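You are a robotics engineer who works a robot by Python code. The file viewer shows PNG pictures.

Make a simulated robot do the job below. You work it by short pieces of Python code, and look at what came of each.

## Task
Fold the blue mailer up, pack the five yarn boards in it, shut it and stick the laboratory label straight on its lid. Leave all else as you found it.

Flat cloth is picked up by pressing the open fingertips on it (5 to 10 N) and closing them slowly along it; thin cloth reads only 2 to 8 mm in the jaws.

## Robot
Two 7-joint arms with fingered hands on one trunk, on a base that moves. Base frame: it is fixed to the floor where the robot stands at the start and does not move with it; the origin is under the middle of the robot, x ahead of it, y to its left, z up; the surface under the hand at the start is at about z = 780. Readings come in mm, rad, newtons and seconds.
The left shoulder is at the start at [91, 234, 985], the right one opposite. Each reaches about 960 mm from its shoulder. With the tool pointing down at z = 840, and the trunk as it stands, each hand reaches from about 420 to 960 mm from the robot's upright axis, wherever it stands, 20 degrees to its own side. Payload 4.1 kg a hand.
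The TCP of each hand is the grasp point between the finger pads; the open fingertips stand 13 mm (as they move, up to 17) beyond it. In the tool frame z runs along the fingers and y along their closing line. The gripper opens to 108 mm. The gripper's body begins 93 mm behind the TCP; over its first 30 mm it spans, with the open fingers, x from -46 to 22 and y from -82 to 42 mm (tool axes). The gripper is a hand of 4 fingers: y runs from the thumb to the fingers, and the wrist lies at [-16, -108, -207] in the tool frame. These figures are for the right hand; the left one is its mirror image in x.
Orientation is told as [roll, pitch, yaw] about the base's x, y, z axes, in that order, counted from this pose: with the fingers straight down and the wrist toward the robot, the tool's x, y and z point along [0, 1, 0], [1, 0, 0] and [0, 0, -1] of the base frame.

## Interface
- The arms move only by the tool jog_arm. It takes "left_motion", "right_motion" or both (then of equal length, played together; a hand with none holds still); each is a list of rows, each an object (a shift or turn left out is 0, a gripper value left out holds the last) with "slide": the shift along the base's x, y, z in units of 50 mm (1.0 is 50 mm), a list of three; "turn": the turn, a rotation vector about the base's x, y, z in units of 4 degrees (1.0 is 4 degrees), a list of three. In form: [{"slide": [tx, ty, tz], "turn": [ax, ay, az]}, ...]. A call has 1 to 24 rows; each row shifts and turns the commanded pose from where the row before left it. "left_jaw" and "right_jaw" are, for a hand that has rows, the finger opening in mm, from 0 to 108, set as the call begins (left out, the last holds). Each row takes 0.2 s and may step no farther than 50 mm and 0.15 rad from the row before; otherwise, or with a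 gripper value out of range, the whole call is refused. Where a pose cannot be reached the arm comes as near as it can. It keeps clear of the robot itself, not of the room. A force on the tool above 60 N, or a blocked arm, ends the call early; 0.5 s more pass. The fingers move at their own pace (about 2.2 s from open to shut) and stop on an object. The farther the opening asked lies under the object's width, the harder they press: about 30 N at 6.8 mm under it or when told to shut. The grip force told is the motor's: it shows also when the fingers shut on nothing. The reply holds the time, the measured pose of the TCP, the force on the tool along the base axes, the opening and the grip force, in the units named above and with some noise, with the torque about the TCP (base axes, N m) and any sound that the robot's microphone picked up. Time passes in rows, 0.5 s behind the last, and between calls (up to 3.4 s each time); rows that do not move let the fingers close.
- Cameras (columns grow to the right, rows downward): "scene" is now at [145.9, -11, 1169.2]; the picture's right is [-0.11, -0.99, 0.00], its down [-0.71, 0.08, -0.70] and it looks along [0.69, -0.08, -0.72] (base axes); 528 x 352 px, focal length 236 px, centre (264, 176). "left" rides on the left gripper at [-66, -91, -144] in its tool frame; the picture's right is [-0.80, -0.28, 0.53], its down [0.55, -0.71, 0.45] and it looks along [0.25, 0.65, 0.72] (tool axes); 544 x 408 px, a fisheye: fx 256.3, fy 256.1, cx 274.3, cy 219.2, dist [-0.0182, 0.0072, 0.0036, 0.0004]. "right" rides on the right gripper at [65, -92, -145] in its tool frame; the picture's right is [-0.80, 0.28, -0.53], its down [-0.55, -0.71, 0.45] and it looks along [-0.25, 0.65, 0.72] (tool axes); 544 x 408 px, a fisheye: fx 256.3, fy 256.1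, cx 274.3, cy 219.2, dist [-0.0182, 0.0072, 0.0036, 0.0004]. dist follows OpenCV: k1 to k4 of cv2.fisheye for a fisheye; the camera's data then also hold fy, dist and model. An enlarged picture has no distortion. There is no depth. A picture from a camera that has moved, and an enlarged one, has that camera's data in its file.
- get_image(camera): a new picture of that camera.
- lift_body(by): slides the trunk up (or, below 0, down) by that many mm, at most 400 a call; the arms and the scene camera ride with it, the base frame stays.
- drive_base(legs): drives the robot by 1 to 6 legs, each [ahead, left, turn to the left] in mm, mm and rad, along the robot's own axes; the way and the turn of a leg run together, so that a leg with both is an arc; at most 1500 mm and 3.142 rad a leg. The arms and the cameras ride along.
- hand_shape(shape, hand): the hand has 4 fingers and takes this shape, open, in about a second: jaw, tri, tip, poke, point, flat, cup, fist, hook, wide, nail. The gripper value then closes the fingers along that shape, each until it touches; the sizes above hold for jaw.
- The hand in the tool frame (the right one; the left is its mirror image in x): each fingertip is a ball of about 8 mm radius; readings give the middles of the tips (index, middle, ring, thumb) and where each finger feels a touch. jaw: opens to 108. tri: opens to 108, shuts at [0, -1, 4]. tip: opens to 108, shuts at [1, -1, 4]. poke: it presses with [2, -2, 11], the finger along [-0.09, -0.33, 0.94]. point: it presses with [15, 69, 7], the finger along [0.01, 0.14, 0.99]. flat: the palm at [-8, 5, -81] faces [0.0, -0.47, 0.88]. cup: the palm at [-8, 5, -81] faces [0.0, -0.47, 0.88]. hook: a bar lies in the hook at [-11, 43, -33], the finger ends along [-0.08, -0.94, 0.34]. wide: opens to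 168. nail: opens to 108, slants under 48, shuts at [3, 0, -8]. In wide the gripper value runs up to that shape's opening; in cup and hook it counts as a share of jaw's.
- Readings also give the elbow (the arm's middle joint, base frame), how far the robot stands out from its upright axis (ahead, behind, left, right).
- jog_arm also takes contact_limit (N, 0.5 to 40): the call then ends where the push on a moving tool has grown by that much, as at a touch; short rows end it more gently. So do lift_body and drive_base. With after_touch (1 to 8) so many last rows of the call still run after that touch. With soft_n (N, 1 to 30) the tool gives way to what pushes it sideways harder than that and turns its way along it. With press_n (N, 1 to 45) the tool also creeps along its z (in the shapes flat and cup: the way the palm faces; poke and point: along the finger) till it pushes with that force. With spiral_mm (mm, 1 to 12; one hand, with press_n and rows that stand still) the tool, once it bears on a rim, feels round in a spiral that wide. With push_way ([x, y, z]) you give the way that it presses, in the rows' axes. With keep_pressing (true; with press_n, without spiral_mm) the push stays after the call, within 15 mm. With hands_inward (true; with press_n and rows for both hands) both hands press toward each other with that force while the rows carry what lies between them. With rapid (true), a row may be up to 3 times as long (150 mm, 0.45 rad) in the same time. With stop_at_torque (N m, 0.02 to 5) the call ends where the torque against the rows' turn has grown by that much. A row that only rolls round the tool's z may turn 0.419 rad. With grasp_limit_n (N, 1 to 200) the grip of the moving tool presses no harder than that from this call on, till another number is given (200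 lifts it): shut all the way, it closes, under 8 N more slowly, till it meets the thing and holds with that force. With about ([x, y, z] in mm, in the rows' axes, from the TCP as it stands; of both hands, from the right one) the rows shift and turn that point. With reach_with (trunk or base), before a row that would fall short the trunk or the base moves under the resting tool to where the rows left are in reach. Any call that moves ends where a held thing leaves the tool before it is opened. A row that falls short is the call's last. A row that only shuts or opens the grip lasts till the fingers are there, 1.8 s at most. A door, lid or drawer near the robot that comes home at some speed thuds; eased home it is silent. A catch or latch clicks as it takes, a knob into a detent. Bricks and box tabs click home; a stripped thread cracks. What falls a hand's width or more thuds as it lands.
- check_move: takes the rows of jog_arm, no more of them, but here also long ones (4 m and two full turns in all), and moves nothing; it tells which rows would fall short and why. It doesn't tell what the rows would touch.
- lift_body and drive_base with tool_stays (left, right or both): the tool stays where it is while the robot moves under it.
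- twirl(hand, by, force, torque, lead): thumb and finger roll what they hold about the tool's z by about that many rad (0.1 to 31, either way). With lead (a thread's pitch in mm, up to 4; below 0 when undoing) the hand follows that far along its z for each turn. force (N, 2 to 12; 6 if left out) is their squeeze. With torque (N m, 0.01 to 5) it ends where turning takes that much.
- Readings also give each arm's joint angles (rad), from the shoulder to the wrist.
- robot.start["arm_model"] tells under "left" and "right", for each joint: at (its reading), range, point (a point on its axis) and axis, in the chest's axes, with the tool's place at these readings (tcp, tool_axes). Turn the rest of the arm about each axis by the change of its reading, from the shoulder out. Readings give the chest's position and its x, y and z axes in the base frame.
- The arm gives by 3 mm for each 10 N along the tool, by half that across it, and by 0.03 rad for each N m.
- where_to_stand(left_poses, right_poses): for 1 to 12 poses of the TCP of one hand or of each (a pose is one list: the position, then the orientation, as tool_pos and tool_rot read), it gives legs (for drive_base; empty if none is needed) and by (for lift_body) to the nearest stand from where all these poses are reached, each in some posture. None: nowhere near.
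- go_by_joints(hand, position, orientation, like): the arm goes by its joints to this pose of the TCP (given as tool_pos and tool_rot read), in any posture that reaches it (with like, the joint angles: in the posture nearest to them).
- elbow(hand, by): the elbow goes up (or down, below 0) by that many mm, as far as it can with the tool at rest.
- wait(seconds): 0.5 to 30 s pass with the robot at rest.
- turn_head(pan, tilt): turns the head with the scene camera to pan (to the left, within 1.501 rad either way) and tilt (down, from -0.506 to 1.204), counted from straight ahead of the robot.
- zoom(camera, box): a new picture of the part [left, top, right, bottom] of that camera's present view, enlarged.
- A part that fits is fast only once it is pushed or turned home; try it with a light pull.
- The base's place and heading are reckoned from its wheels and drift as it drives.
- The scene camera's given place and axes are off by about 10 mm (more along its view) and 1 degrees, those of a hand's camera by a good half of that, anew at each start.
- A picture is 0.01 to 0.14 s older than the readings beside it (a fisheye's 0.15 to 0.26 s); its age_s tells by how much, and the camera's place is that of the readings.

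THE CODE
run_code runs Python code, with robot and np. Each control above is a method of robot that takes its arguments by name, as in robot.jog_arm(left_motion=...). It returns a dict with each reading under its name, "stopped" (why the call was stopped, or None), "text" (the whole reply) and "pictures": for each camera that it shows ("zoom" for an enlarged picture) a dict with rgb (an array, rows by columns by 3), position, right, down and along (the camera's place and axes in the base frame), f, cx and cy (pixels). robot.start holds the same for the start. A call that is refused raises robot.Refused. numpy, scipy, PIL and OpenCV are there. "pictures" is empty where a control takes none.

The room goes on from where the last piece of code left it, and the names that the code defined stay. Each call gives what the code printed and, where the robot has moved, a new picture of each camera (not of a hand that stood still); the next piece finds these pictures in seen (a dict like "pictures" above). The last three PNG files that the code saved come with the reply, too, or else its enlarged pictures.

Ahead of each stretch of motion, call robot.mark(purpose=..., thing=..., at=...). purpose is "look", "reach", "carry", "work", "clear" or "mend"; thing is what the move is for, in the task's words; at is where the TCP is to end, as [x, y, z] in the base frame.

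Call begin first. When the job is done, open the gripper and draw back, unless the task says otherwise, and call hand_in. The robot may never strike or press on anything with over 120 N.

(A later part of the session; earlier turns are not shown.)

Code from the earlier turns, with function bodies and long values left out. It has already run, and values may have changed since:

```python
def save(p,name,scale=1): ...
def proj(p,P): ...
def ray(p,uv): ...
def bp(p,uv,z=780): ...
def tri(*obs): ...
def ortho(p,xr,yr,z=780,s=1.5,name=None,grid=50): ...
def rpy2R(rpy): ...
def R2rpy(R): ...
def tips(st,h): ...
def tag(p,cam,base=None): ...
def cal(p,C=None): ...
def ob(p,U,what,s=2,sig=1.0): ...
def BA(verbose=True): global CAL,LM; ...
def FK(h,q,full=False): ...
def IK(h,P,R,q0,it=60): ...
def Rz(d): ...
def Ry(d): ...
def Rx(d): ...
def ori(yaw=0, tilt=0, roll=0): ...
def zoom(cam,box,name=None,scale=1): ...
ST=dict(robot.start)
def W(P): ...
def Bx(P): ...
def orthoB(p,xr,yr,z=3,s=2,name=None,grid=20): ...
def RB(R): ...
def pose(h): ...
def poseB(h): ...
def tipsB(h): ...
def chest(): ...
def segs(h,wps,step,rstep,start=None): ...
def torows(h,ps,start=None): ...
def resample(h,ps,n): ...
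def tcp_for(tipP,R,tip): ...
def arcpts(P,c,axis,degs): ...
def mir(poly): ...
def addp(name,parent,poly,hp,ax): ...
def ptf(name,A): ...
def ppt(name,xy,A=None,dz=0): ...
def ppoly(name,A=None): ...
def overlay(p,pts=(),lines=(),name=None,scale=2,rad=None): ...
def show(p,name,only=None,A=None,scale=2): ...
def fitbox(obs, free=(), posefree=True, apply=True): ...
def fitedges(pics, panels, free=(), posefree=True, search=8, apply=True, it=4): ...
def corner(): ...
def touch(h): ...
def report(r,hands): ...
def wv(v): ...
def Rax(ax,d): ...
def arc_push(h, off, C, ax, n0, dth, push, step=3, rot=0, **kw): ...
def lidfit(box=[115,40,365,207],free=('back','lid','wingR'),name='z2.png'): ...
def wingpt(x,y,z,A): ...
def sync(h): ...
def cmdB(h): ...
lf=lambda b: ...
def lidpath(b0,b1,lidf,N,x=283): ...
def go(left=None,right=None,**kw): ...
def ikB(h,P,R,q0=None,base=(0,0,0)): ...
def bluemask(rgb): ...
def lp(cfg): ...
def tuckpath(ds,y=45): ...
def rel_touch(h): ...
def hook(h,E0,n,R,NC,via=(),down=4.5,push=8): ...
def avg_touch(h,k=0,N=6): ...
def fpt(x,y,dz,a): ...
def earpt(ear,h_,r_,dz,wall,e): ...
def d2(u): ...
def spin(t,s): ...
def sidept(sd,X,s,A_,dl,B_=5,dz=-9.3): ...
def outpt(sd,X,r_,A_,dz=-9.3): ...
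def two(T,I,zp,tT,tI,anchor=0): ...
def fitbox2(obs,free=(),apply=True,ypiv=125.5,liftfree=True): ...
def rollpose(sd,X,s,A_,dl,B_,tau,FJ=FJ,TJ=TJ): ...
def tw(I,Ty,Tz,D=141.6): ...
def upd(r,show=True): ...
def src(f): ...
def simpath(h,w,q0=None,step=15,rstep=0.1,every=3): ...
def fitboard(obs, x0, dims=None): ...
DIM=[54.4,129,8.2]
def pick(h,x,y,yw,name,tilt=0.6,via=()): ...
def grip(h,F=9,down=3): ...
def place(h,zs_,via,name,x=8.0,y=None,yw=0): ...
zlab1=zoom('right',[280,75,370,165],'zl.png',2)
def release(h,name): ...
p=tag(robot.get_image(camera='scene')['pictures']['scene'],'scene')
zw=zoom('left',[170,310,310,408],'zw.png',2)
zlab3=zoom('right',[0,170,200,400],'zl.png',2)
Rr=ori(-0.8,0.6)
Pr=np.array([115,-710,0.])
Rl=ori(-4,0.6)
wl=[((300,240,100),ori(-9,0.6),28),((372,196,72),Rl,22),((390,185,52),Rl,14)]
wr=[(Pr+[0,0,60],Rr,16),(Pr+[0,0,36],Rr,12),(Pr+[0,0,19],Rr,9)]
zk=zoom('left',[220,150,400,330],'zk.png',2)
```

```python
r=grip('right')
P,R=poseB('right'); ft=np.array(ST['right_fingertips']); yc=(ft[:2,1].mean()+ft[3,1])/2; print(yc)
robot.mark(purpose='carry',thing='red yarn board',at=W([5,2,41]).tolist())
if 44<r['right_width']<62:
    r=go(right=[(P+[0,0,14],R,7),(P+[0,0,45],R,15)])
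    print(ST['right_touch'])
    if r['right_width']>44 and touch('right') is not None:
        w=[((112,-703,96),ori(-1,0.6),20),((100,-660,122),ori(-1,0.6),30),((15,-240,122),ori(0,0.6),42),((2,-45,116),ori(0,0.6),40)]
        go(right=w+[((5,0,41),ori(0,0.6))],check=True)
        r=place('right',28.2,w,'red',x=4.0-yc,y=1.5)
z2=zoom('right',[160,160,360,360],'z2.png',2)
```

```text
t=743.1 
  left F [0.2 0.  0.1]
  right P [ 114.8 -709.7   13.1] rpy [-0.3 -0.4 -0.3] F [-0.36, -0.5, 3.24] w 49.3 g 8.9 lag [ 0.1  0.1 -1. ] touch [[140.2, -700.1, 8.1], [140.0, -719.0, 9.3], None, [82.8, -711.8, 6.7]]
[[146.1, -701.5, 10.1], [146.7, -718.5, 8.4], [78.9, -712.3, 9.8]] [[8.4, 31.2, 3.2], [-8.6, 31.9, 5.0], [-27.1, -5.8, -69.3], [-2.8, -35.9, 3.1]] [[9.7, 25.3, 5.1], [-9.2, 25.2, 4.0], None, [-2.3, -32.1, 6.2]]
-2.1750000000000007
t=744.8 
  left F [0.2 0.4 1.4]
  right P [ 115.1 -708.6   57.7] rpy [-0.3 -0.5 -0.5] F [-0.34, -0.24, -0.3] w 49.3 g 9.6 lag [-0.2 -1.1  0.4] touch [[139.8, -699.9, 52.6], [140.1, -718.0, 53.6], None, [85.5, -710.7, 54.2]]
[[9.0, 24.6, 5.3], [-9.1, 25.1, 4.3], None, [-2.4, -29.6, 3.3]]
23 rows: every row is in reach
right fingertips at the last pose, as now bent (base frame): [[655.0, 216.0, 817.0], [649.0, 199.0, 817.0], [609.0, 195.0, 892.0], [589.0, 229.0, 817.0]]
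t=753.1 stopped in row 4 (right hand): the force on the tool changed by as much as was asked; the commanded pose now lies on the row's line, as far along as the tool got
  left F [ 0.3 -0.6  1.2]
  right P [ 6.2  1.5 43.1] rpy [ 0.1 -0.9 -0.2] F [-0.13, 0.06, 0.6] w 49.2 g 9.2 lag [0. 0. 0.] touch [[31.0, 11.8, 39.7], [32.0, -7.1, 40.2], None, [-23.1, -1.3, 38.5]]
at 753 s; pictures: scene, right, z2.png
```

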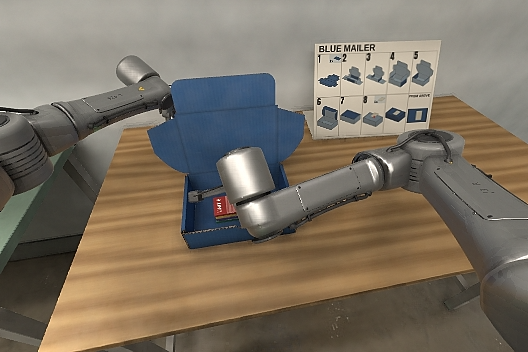

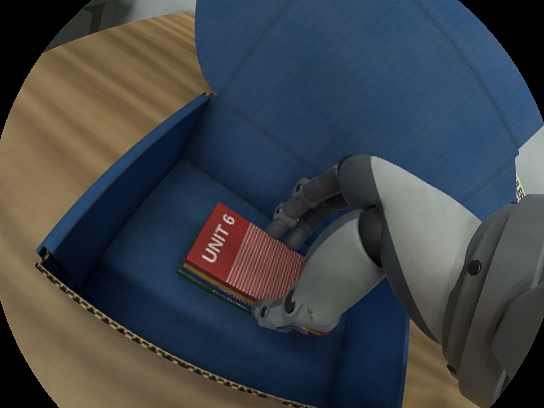

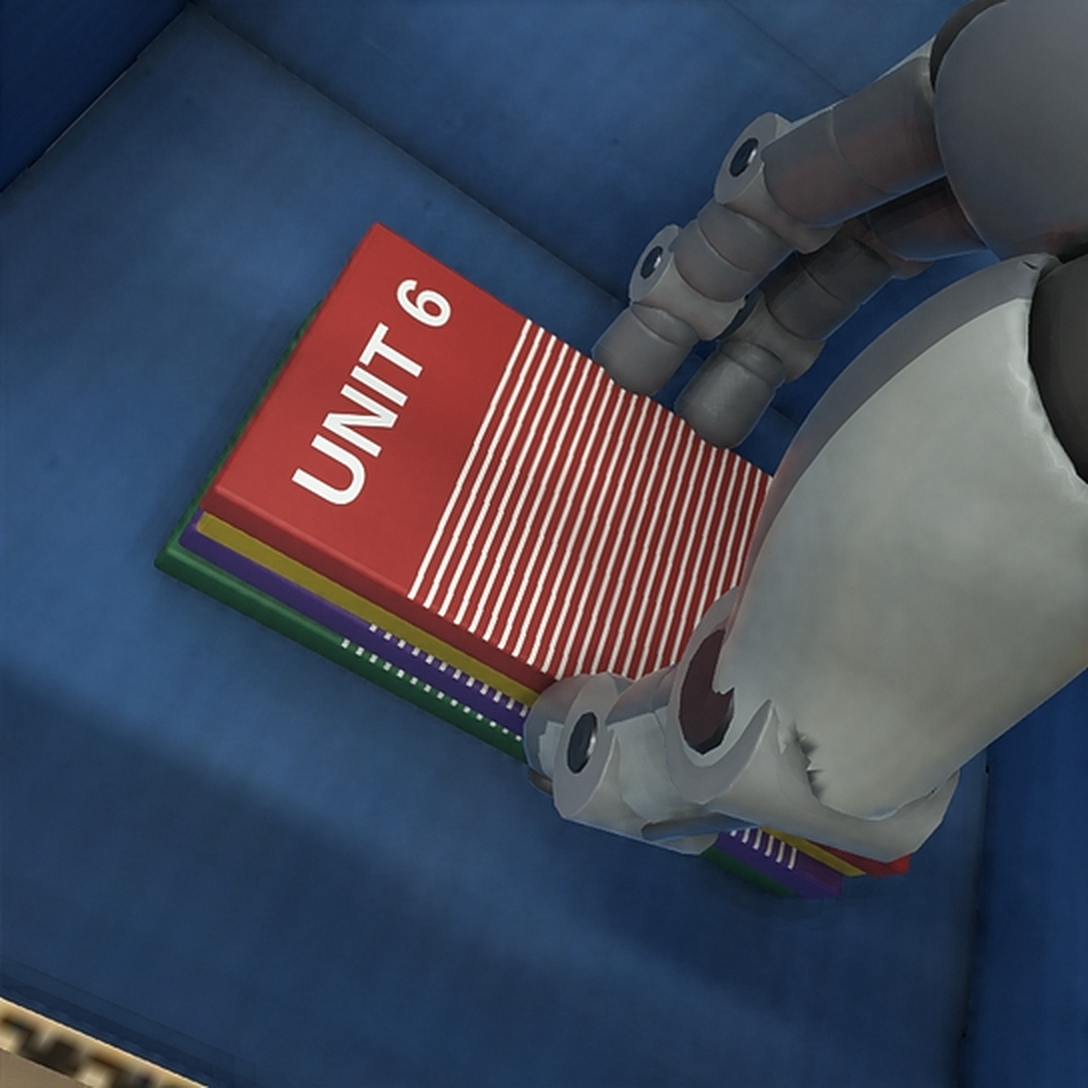

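```python
P,R=release('right','red')
r=go(right=[(P+[0,0,22],R,12),((2,-10,108),R,28),((0,-130,135),ori(5,2),42),((5,-270,190),ori(10,5),42)],quiet=True)
Rl=ori(-4.1,0.6); Pl=np.array([393.5,184,0.])
robot.mark(purpose='reach',thing='black yarn board',at=W(Pl+[0,0,12]).tolist())
r=go(left=[(Pl+[0,0,34],Rl,6),(Pl+[0,0,19],Rl,5),(Pl+[0,0,7],Rl,2.2)],contact_limit=2); print(tipsB('left').round(1)[[0,1,3]].tolist())
zk=zoom('left',[190,160,390,360],'zk.png',2)
```

```text
t=760.9 stopped in row 12 (left hand): the force on the tool changed by as much as was asked; the commanded pose now lies on the row's line, as far along as the tool got
  left P [394.2 183.2  11.9] rpy [-0.1 -0.6 -4.2] F [-0.47, -0.72, 1.2] w 67.8 g 0.1 lag [0. 0. 0.] touch [None, None, None, [347.1, 187.8, -1.0]]
  right F [-0.8 -0.3  0.3]
[[435.2, 171.1, 8.4], [435.2, 188.8, 7.8], [352.8, 190.5, 8.4]]
at 761 s; pictures: scene, right, left, zk.png
```

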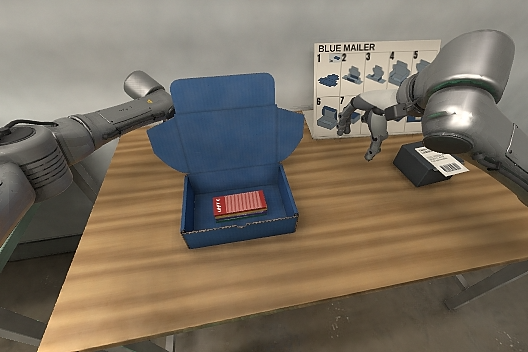

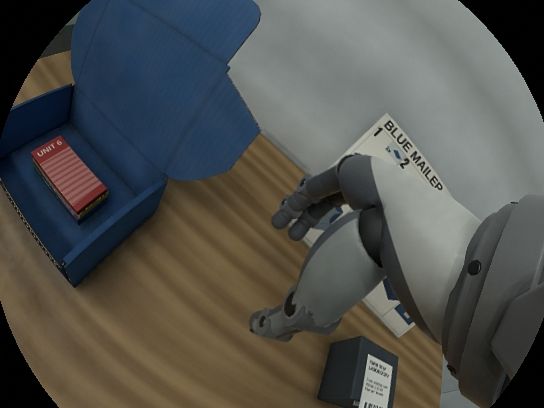

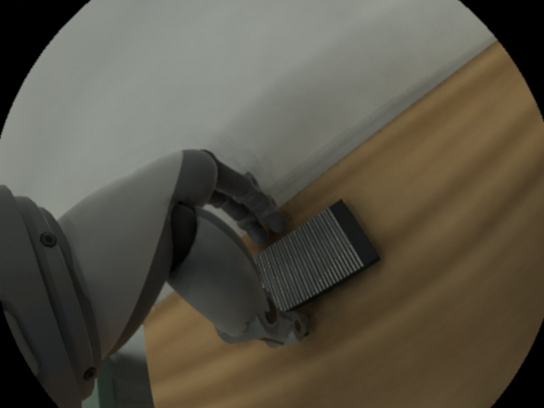

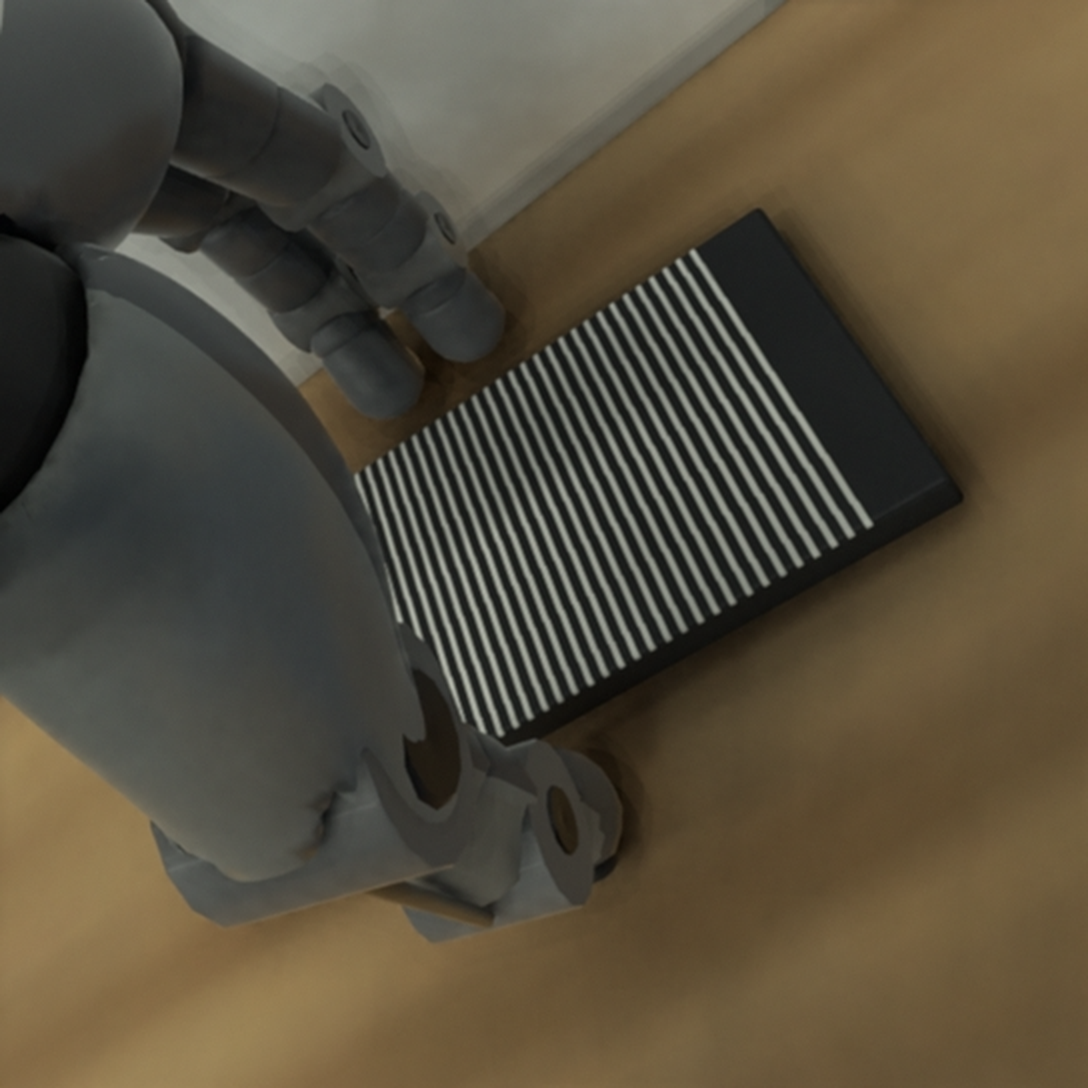

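```python
r=grip('left')
P,R=poseB('left'); ft=np.array(ST['left_fingertips']); yc=(ft[:2,1].mean()+ft[3,1])/2; print(yc)
robot.mark(purpose='carry',thing='black yarn board',at=W([5,0,50]).tolist())
if 44<r['left_width']<62:
    r=go(left=[(P+[-1,0,14],R,7),(P+[-10,6,45],R,15)])
    print(ST['left_touch'])
    if r['left_width']>44 and touch('left') is not None:
        w=[((305,255,95),ori(-5,0.6),34),((195,284,110),ori(-6,0.6),42),((50,282,114),ori(-6,0.6),42),((-4,222,114),ori(-4,0.6),40),((0,45,114),ori(0,0.6),40)]
        go(left=w+[((5,0,50),ori(0,0.6))],check=True)
        r=place('left',36.6,w,'black',x=4.0-yc,y=-1.5)
zk=zoom('left',[190,160,390,360],'zk.png',2)
```

```text
t=763.8 
  left P [395.4 183.1  12.6] rpy [ 0.  -0.7 -4.2] F [-0.09, 0.01, 3.0] w 49.3 g 10.0 lag [ 0.  -0.  -0.9] touch [[420.7, 172.1, 9.6], [422.8, 191.5, 6.3], None, [365.1, 188.2, 6.9]]
  right F [-0.2  0.2  0.1]
[[425.4, 172.0, 9.6], [427.1, 190.0, 9.2], [360.4, 188.8, 9.0]] [[-8.9, 30.7, 3.4], [9.2, 31.1, 3.8], [27.1, -4.9, -71.3], [3.1, -35.3, 3.2]] [[-9.1, 26.0, 3.3], [10.4, 26.7, 6.6], None, [2.8, -30.6, 5.3]]
-2.1999999999999993
t=765.2 stopped in row 5 (left hand): the held thing left the tool; the commanded pose is now the measured one
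  left P [392.6 183.8  25.3] rpy [-0.1 -0.7 -4.2] F [0.34, 0.24, -0.2] w 26.4 g 0.0 lag [0. 0. 0.] touch None
  right F [0.1 1.  0. ]
Traceback (most recent call last):
  File "code222", line 6, in <module>
    print(ST['left_touch'])
          ~~^^^^^^^^^^^^^^
KeyError: 'left_touch'
at 765 s; pictures: scene, left
```

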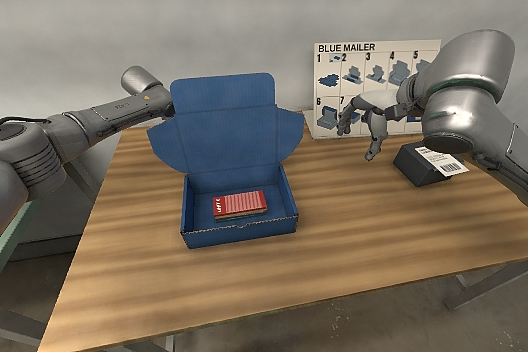

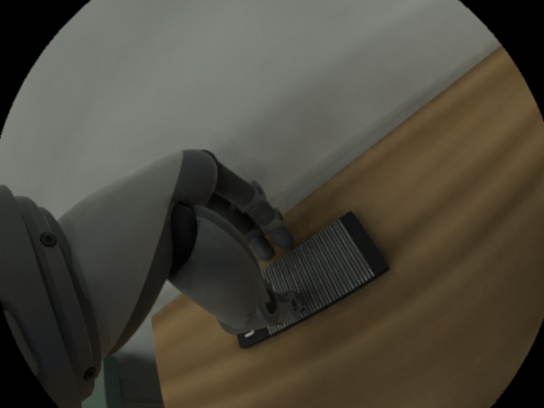

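```python
zk=zoom('left',[215,180,405,370],'zk.png',2)
o=orthoB(zk,(340,470),(90,290),z=8.2,s=4,name='o2.png',grid=10)
print(ST['left_fingertips'],ST['left_joint angles'])
```

```text
[[-9.2, 20.7, 4.7], [9.7, 22.4, 4.2], [27.2, -8.1, -59.6], [1.0, -22.8, 2.6]] [1.323, 0.567, -1.333, 0.892, 1.086, -0.848, 0.761]
at 766 s; pictures: zk.png, o2.png
```

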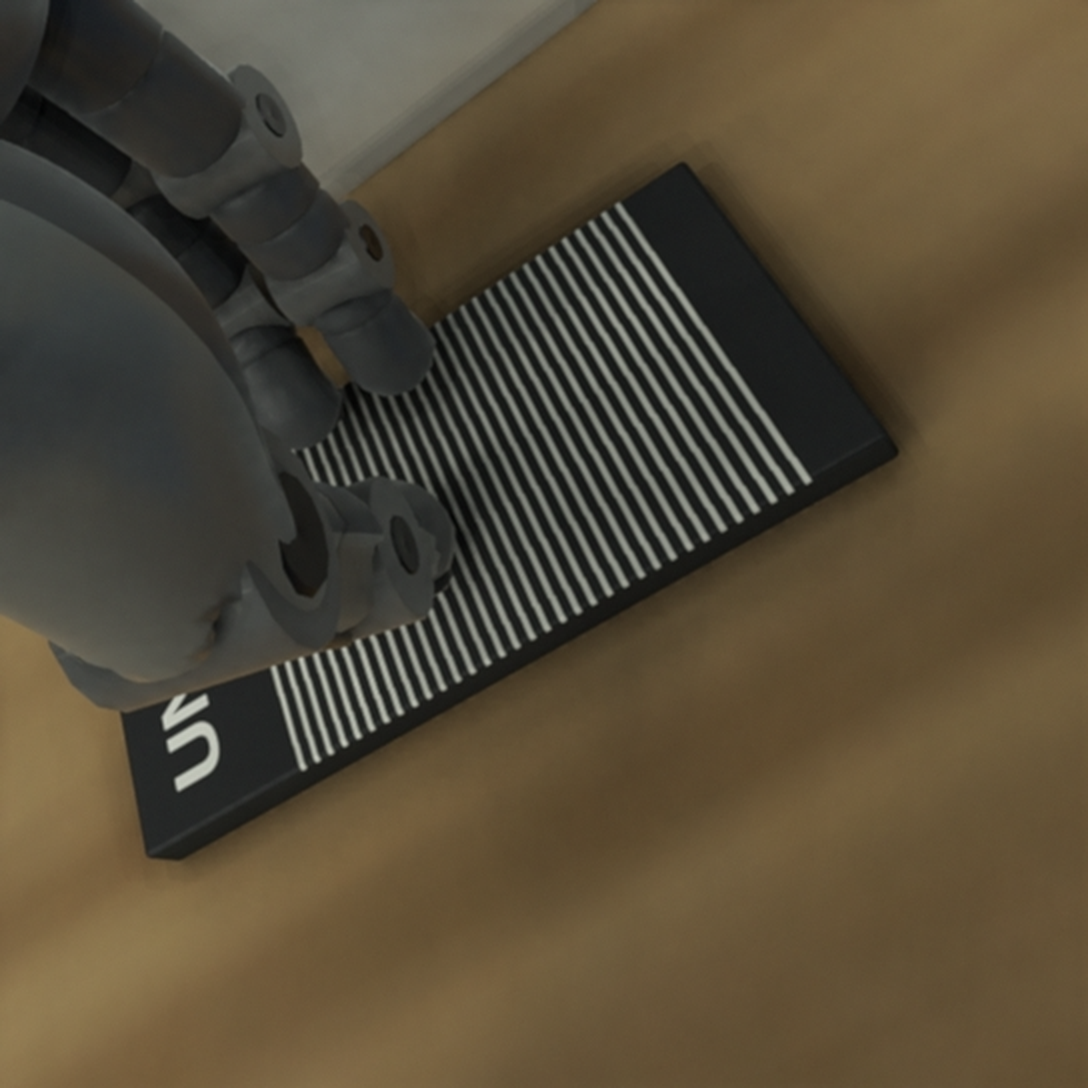

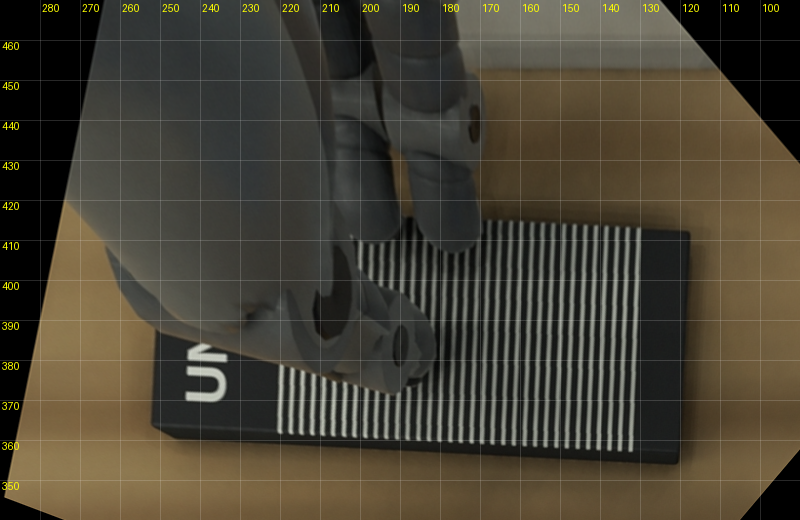

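```python
sync('left'); Rl=ori(-3.0,1.2); Pl=np.array([389.5,183.5,0.])
robot.mark(purpose='mend',thing='black yarn board',at=W(Pl+[0,0,12]).tolist())
r=go(left=[(Pl+[0,0,25],Rl)],hold=3,left_jaw=68,grasp_limit_n=200,quiet=True); sync('left')
r=go(left=[(Pl+[0,0,18],Rl,4),(Pl+[0,0,7],Rl,2.2)],contact_limit=2); print(tipsB('left').round(1)[[0,1,3]].tolist())
r=grip('left',F=8,down=6)
zk=zoom('left',[230,190,330,350],'zk.png',2)
```

```text
t=769.7 stopped in row 7 (left hand): the force on the tool changed by as much as was asked; the commanded pose now lies on the row's line, as far along as the tool got
  left P [388.2 181.5  13.2] rpy [ 0.1 -1.  -2.7] F [0.21, -0.56, 1.3] w 69.3 g 0.1 lag [0. 0. 0.] touch [None, None, None, [342.1, 184.5, -0.4]]
  right F [ 0.3 -0.6  0.3]
[[428.2, 170.5, 9.0], [430.4, 189.3, 9.3], [346.3, 187.6, 9.7]]
t=772.5 
  left P [387.8 183.3  13. ] rpy [ 0.1 -1.  -2.7] F [-0.98, 0.78, 5.96] w 48.7 g 8.3 lag [ 0.2 -0.1 -1.8] touch [[410.4, 171.7, 8.5], [412.8, 191.4, 9.5], None, [352.0, 187.2, 4.9]]
  right F [-0.1 -0.1  0.2]
[[415.9, 171.8, 9.5], [417.2, 190.8, 10.2], [350.1, 189.2, 9.7]] [[-10.2, 28.5, 4.0], [8.9, 29.0, 3.3], [26.9, -5.7, -71.1], [4.1, -38.0, 2.7]] [[-10.5, 23.0, 4.9], [9.2, 24.5, 3.9], None, [2.2, -36.1, 7.5]]
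at 773 s; pictures: scene, left, zk.png
```

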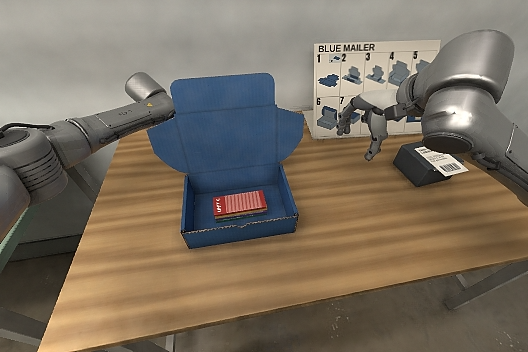

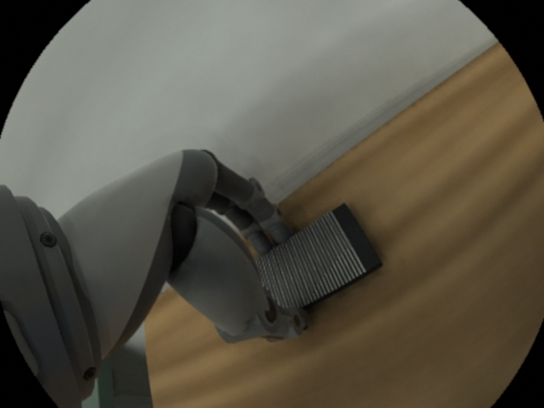

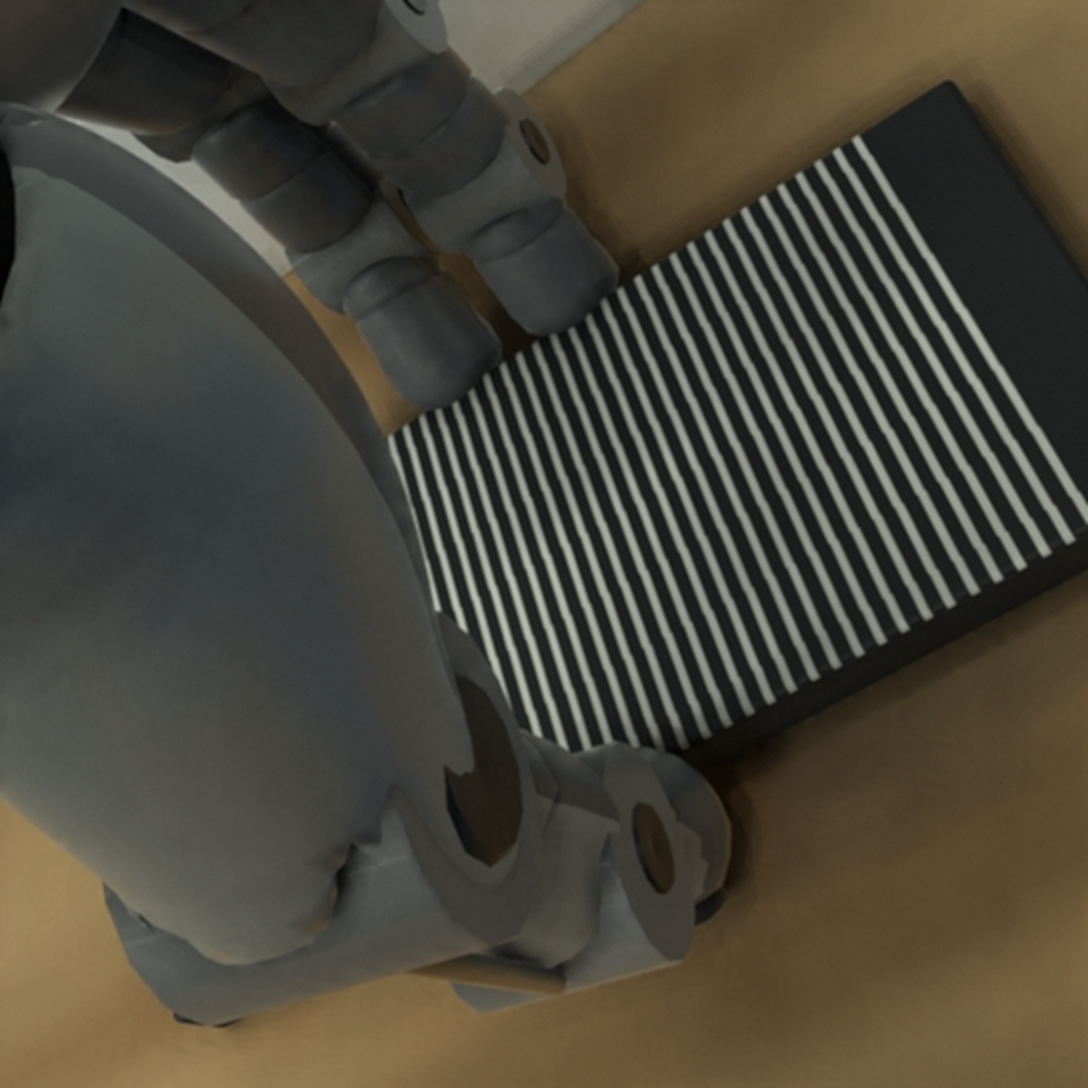

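```python
sync('left'); P,R=poseB('left'); Rl=ori(-2.8,-1.2)
r=go(left=[(np.array([384.5,183.3,12.6]),Rl)],hold=4,left_jaw=62,grasp_limit_n=200,press_n=4,push_way=[0,0,-1]); print(tipsB('left').round(1)[[0,1,3]].tolist())
r=grip('left',F=8,down=4)
zk=zoom('left',[230,190,330,350],'zk.png',2)
```

```text
t=774.0 
  left P [385.9 182.2  13.8] rpy [ 0.3  0.5 -2.8] F [-0.62, 0.11, 2.81] w 65.9 g 0.1 lag [ 0.1 -0.  -0.8] touch [[429.5, 166.0, 1.1], [428.7, 192.3, -0.1], None, None]
  right F [-0.  0.  0.]
[[427.1, 169.9, 9.0], [429.3, 190.2, 9.0], [346.7, 188.8, 11.6]]
t=776.5 
  left P [385.8 182.6  13.1] rpy [ 0.3  0.5 -2.7] F [0.99, -0.07, 4.31] w 50.7 g 7.8 lag [-0.2  0.  -1.3] touch [[416.3, 170.6, 5.2], [415.8, 191.9, 5.9], None, [360.4, 186.0, 9.4]]
  right F [ 0.1 -0.2  0.1]
[[418.3, 171.9, 9.2], [420.5, 189.4, 9.0], [354.3, 187.2, 10.4]] [[-9.1, 33.0, 3.6], [8.4, 34.3, 3.8], [27.3, -4.1, -71.1], [3.1, -31.7, 3.0]] [[-10.5, 31.1, 7.6], [10.7, 29.5, 7.0], None, [2.2, -25.5, 3.9]]
at 777 s; pictures: scene, zk.png
```

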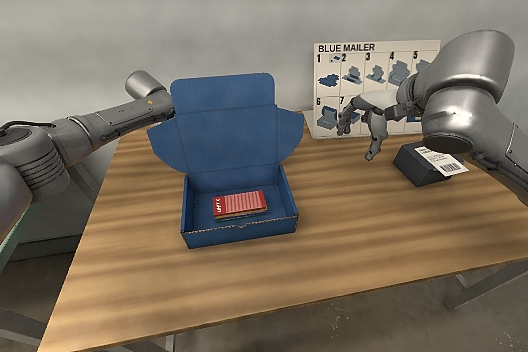

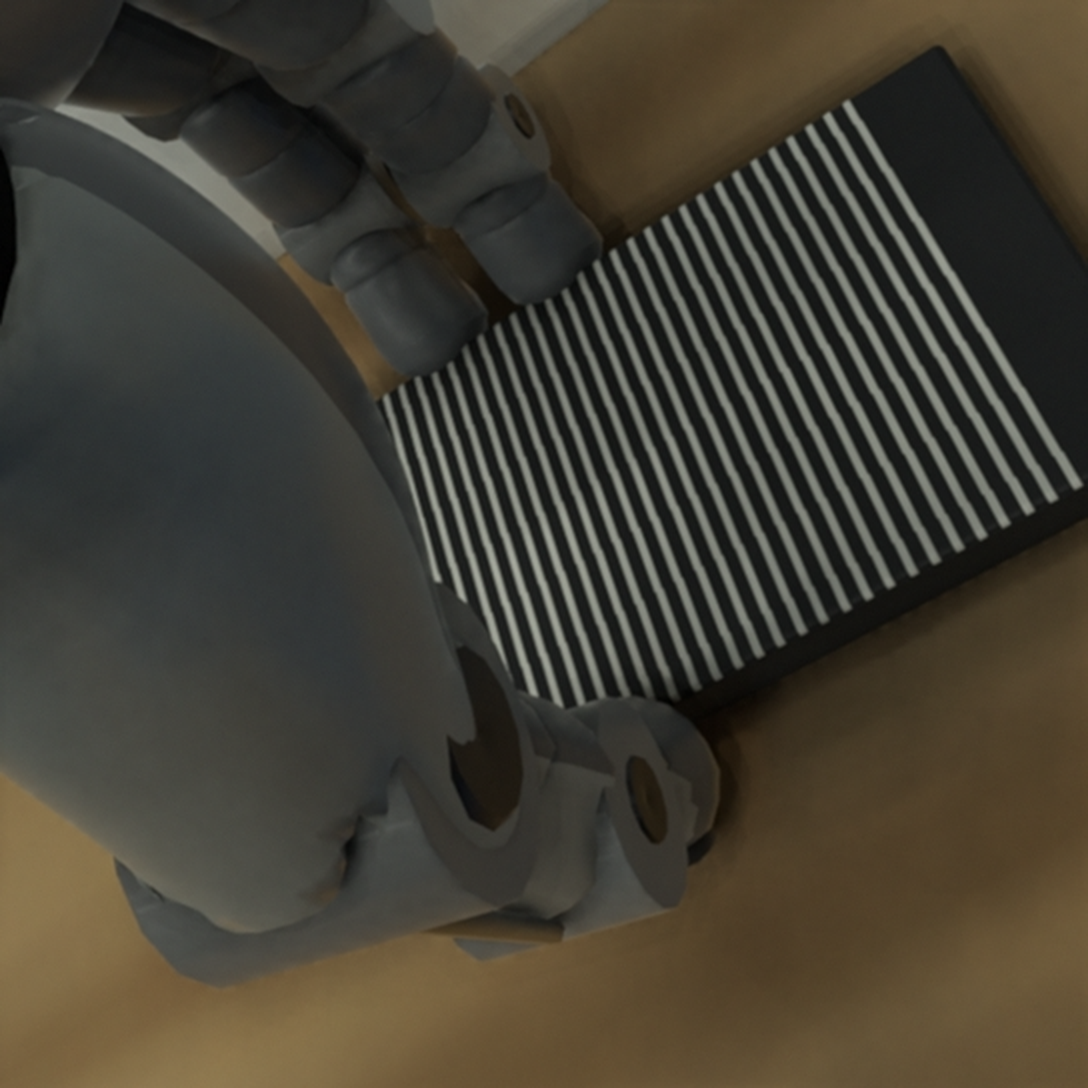

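```python
P,R=cmdB('left'); Rl=ori(-2.8,0.3)
r=go(left=[(P+[0,0,-1],Rl)],hold=2,press_n=7,push_way=[0,0,-1]); print(tipsB('left').round(1)[[0,1,3]].tolist())
P,R=cmdB('left')
robot.mark(purpose='carry',thing='black yarn board',at=W([5,0,50]).tolist())
r=go(left=[(P+[0,0,10],R,2.5),(P+[-1,0,22],R,6)],hold=1)
print(ST['left_fingertips'],ST.get('left_touch'))
zk=zoom('left',[190,160,390,360],'zk.png',2)
```

```text
t=777.6 
  left P [386.  182.6  12.7] rpy [-0.2 -0.2 -2.9] F [0.71, 0.29, 6.36] w 51.8 g 7.8 lag [-0.1 -0.  -1.9] touch [[415.0, 171.0, 8.7], [416.6, 192.7, 6.1], None, [357.6, 185.3, 6.4]]
  right F [-0.1  0.4 -0. ]
[[418.5, 171.9, 9.2], [420.7, 189.3, 9.0], [354.5, 187.3, 9.6]]
t=779.7 
  left P [383.9 183.4  30.8] rpy [-0.2  0.1 -2.8] F [0.78, 0.19, -0.4] w 50.8 g 8.1 lag [ 1.  -0.8  2. ] touch [[411.0, 173.5, 26.2], [413.1, 192.0, 27.2], None, [358.6, 188.6, 25.9]]
  right F [-0.  -0.2 -0.3]
[[-9.8, 34.0, 4.7], [10.8, 34.1, 3.8], [27.3, -4.1, -71.1], [3.1, -31.7, 3.0]] [[-8.6, 27.6, 4.6], [10.0, 28.7, 3.5], None, [3.9, -25.5, 4.9]]
at 780 s; pictures: scene, left, zk.png
```

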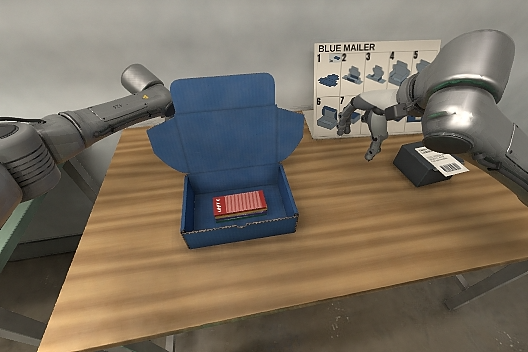

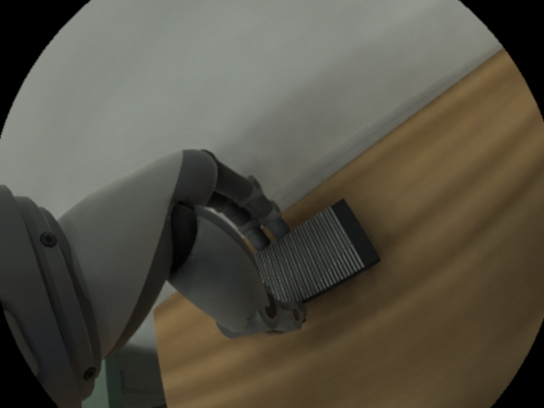

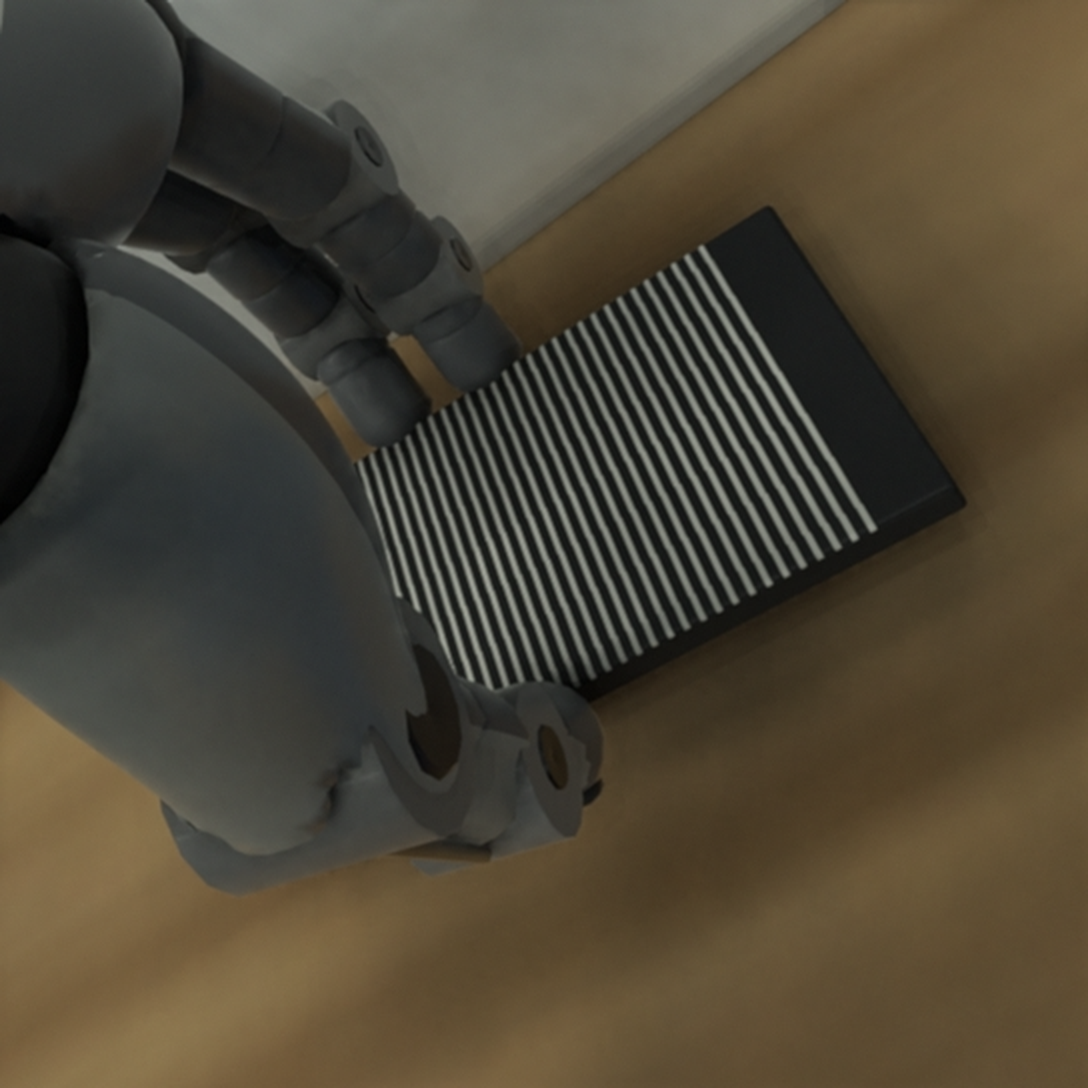

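```python
w=[((365,200,42),ori(-3,0.3),16),((305,255,46),ori(-4,0.3),28),((195,284,48),ori(-5,0.3),34),((60,280,56),ori(-4,0.3),34),((10,245,80),ori(-2,0.3),26)]
r=go(left=w)
print(ST['left_fingertips'],ST.get('left_touch'))
zk=zoom('left',[190,160,390,360],'zk.png',2)
```

```text
t=782.4 stopped in row 11 (left hand): the held thing left the tool; the commanded pose is now the measured one
  left P [177.7 284.2  47.7] rpy [ 0.1 -0.4 -4.6] F [-0.21, -0.29, 0.1] w 29.5 g 0.0 lag [0. 0. 0.] touch None
  right F [-0.1  0.3  0.3]
[[-9.3, 23.1, 5.0], [9.5, 25.0, 4.1], [27.2, -8.1, -59.9], [1.3, -23.0, 3.8]] None
at 783 s; pictures: scene, left, zk.png
```

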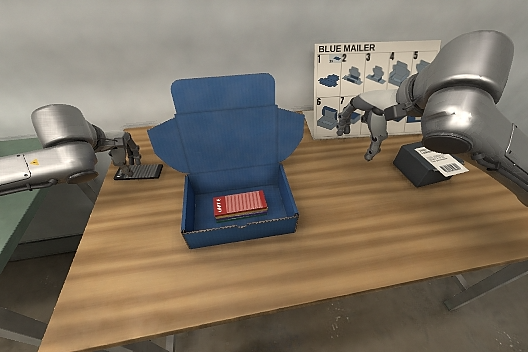

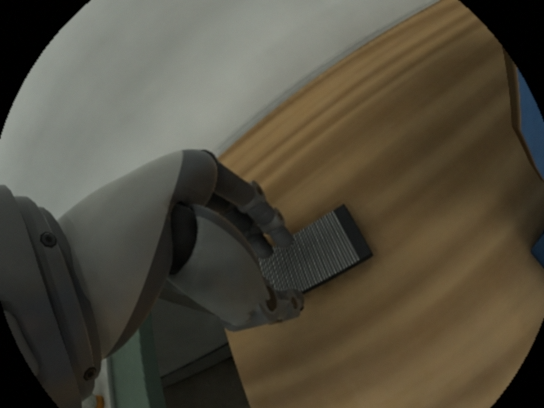

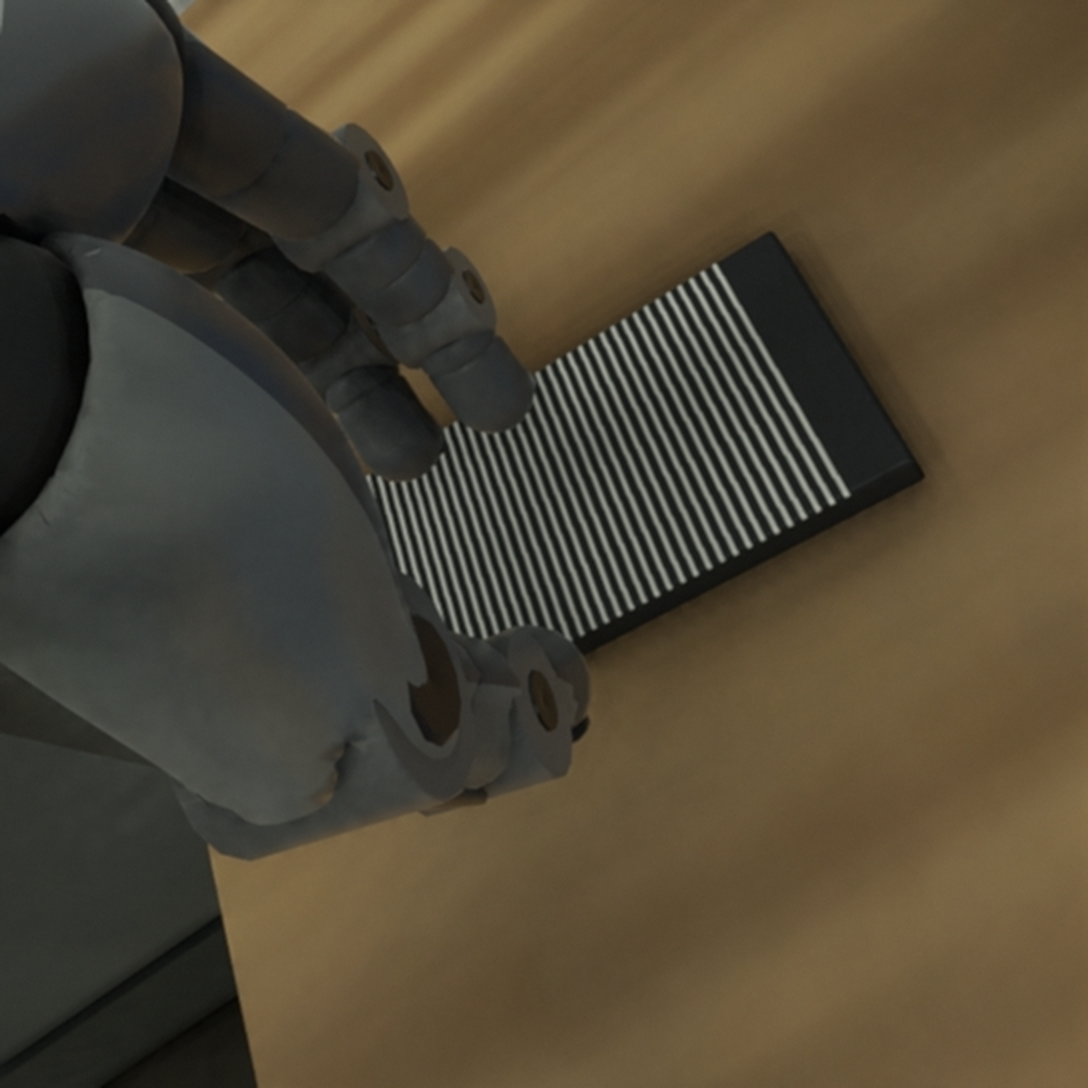

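```python
pl=tag(robot.get_image(camera='left')['pictures']['left'],'left')
o=orthoB(pl,(60,280),(200,460),z=8.2,s=4,name='o2.png',grid=10)
zsb=zoom('scene',[90,140,180,200],'zs.png',2)
for uv in [(208,845),(258,1085)]: print(Bx(bp(cal(zk),np.array(uv)/2,780)).round(1))
k1=fitboard([(zk,(771,230),(1,-1,1)),(zk,(912,457),(-1,-1,1)),(zk,(925,478),(-1,-1,0))],(190,290,-4),DIM)
```

```text
[189.3 388.1   0. ]
[143.2 387.7   0. ]
[203.3 284.8  -6.9] res mm 0.71
at 783 s; pictures: o2.png, zs.png
```

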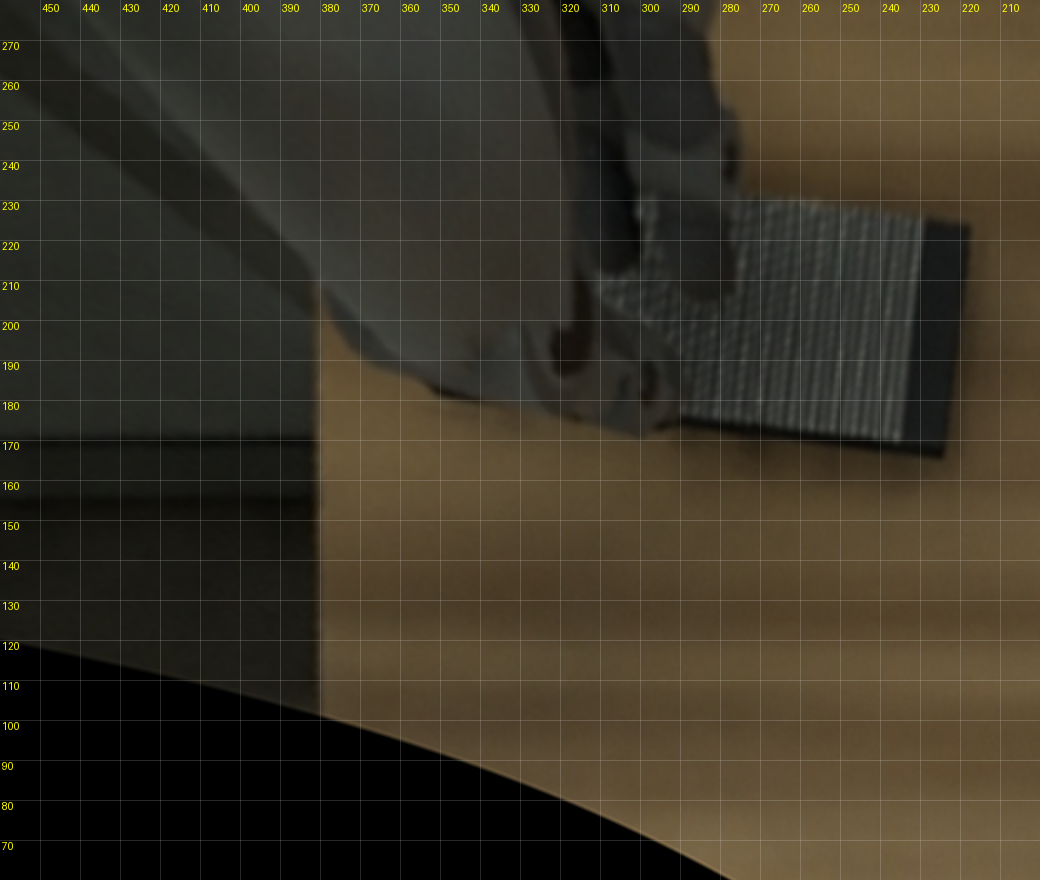

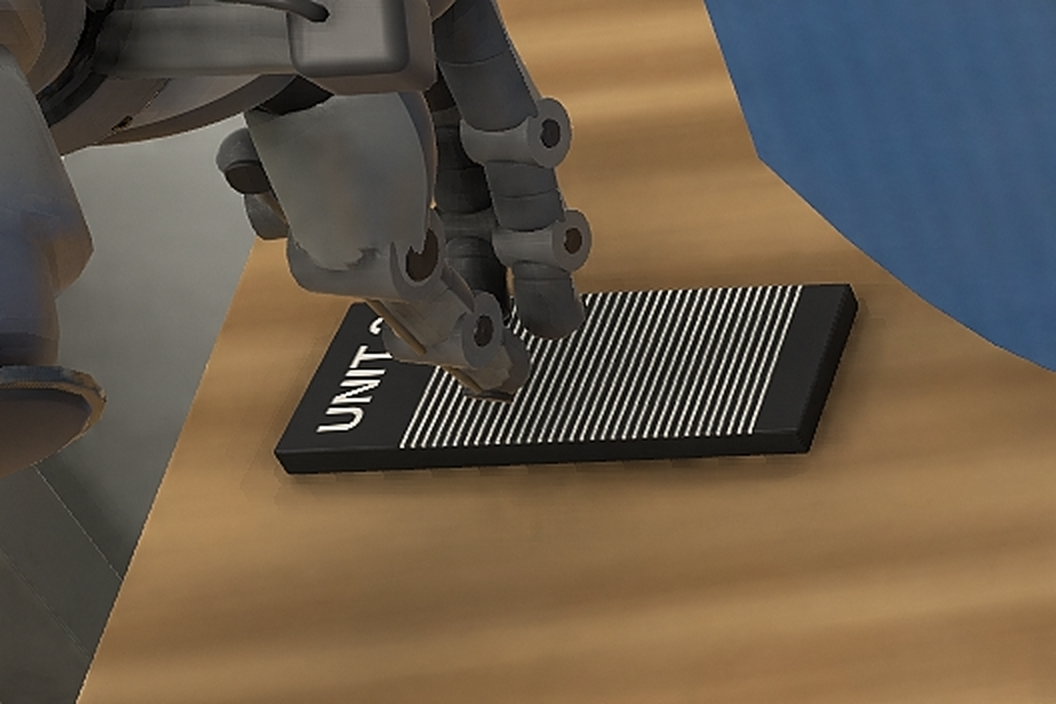

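```python
sync('left'); Rl=ori(-6,-0.5)
robot.mark(purpose='mend',thing='black yarn board',at=W([200,356,21]).tolist())
r=go(left=[((201,272,30),Rl,12),((202,272,26),Rl,4),((202,272,16),Rl,2.5)],contact_limit=2,left_jaw=24,grasp_limit_n=200); print(tipsB('left').round(1)[[0,1,3]].tolist())
P,R=cmdB('left')
r=go(left=[(P+[0,0,-0.7],R),(P+[-2,40,-0.7],ori(-3,-0.5),10)],press_n=3,push_way=[0,0,-1])
zsb=zoom('scene',[70,140,180,200],'zs.png',2)
zk=zoom('left',[190,160,390,360],'zk.png',2)
```

```text
t=786.1 stopped in row 9 (left hand): the force on the tool changed by as much as was asked; the commanded pose now lies on the row's line, as far along as the tool got
  left P [202.2 272.6  22.2] rpy [ 0.1  0.3 -6.1] F [-0.18, 0.47, 1.7] w 23.9 g 0.0 lag [ 0.  -0.1 -0.5] touch None
  right F [-0.   0.1  0.9]
[[219.5, 261.8, 17.9], [222.9, 279.2, 17.7], [182.5, 275.2, 19.0]]
t=787.7 
  left P [199.3 312.3  21.4] rpy [-0.2  0.3 -3. ] F [0.55, -0.32, 2.5] w 24.3 g 0.2 lag [-0.1  0.  -0.8] touch [[218.7, 300.3, 7.6], [217.0, 325.4, 8.4], None, None]
  right F [-0.3  0.7  0.5]
at 788 s; pictures: scene, left, zs.png, zk.png
```

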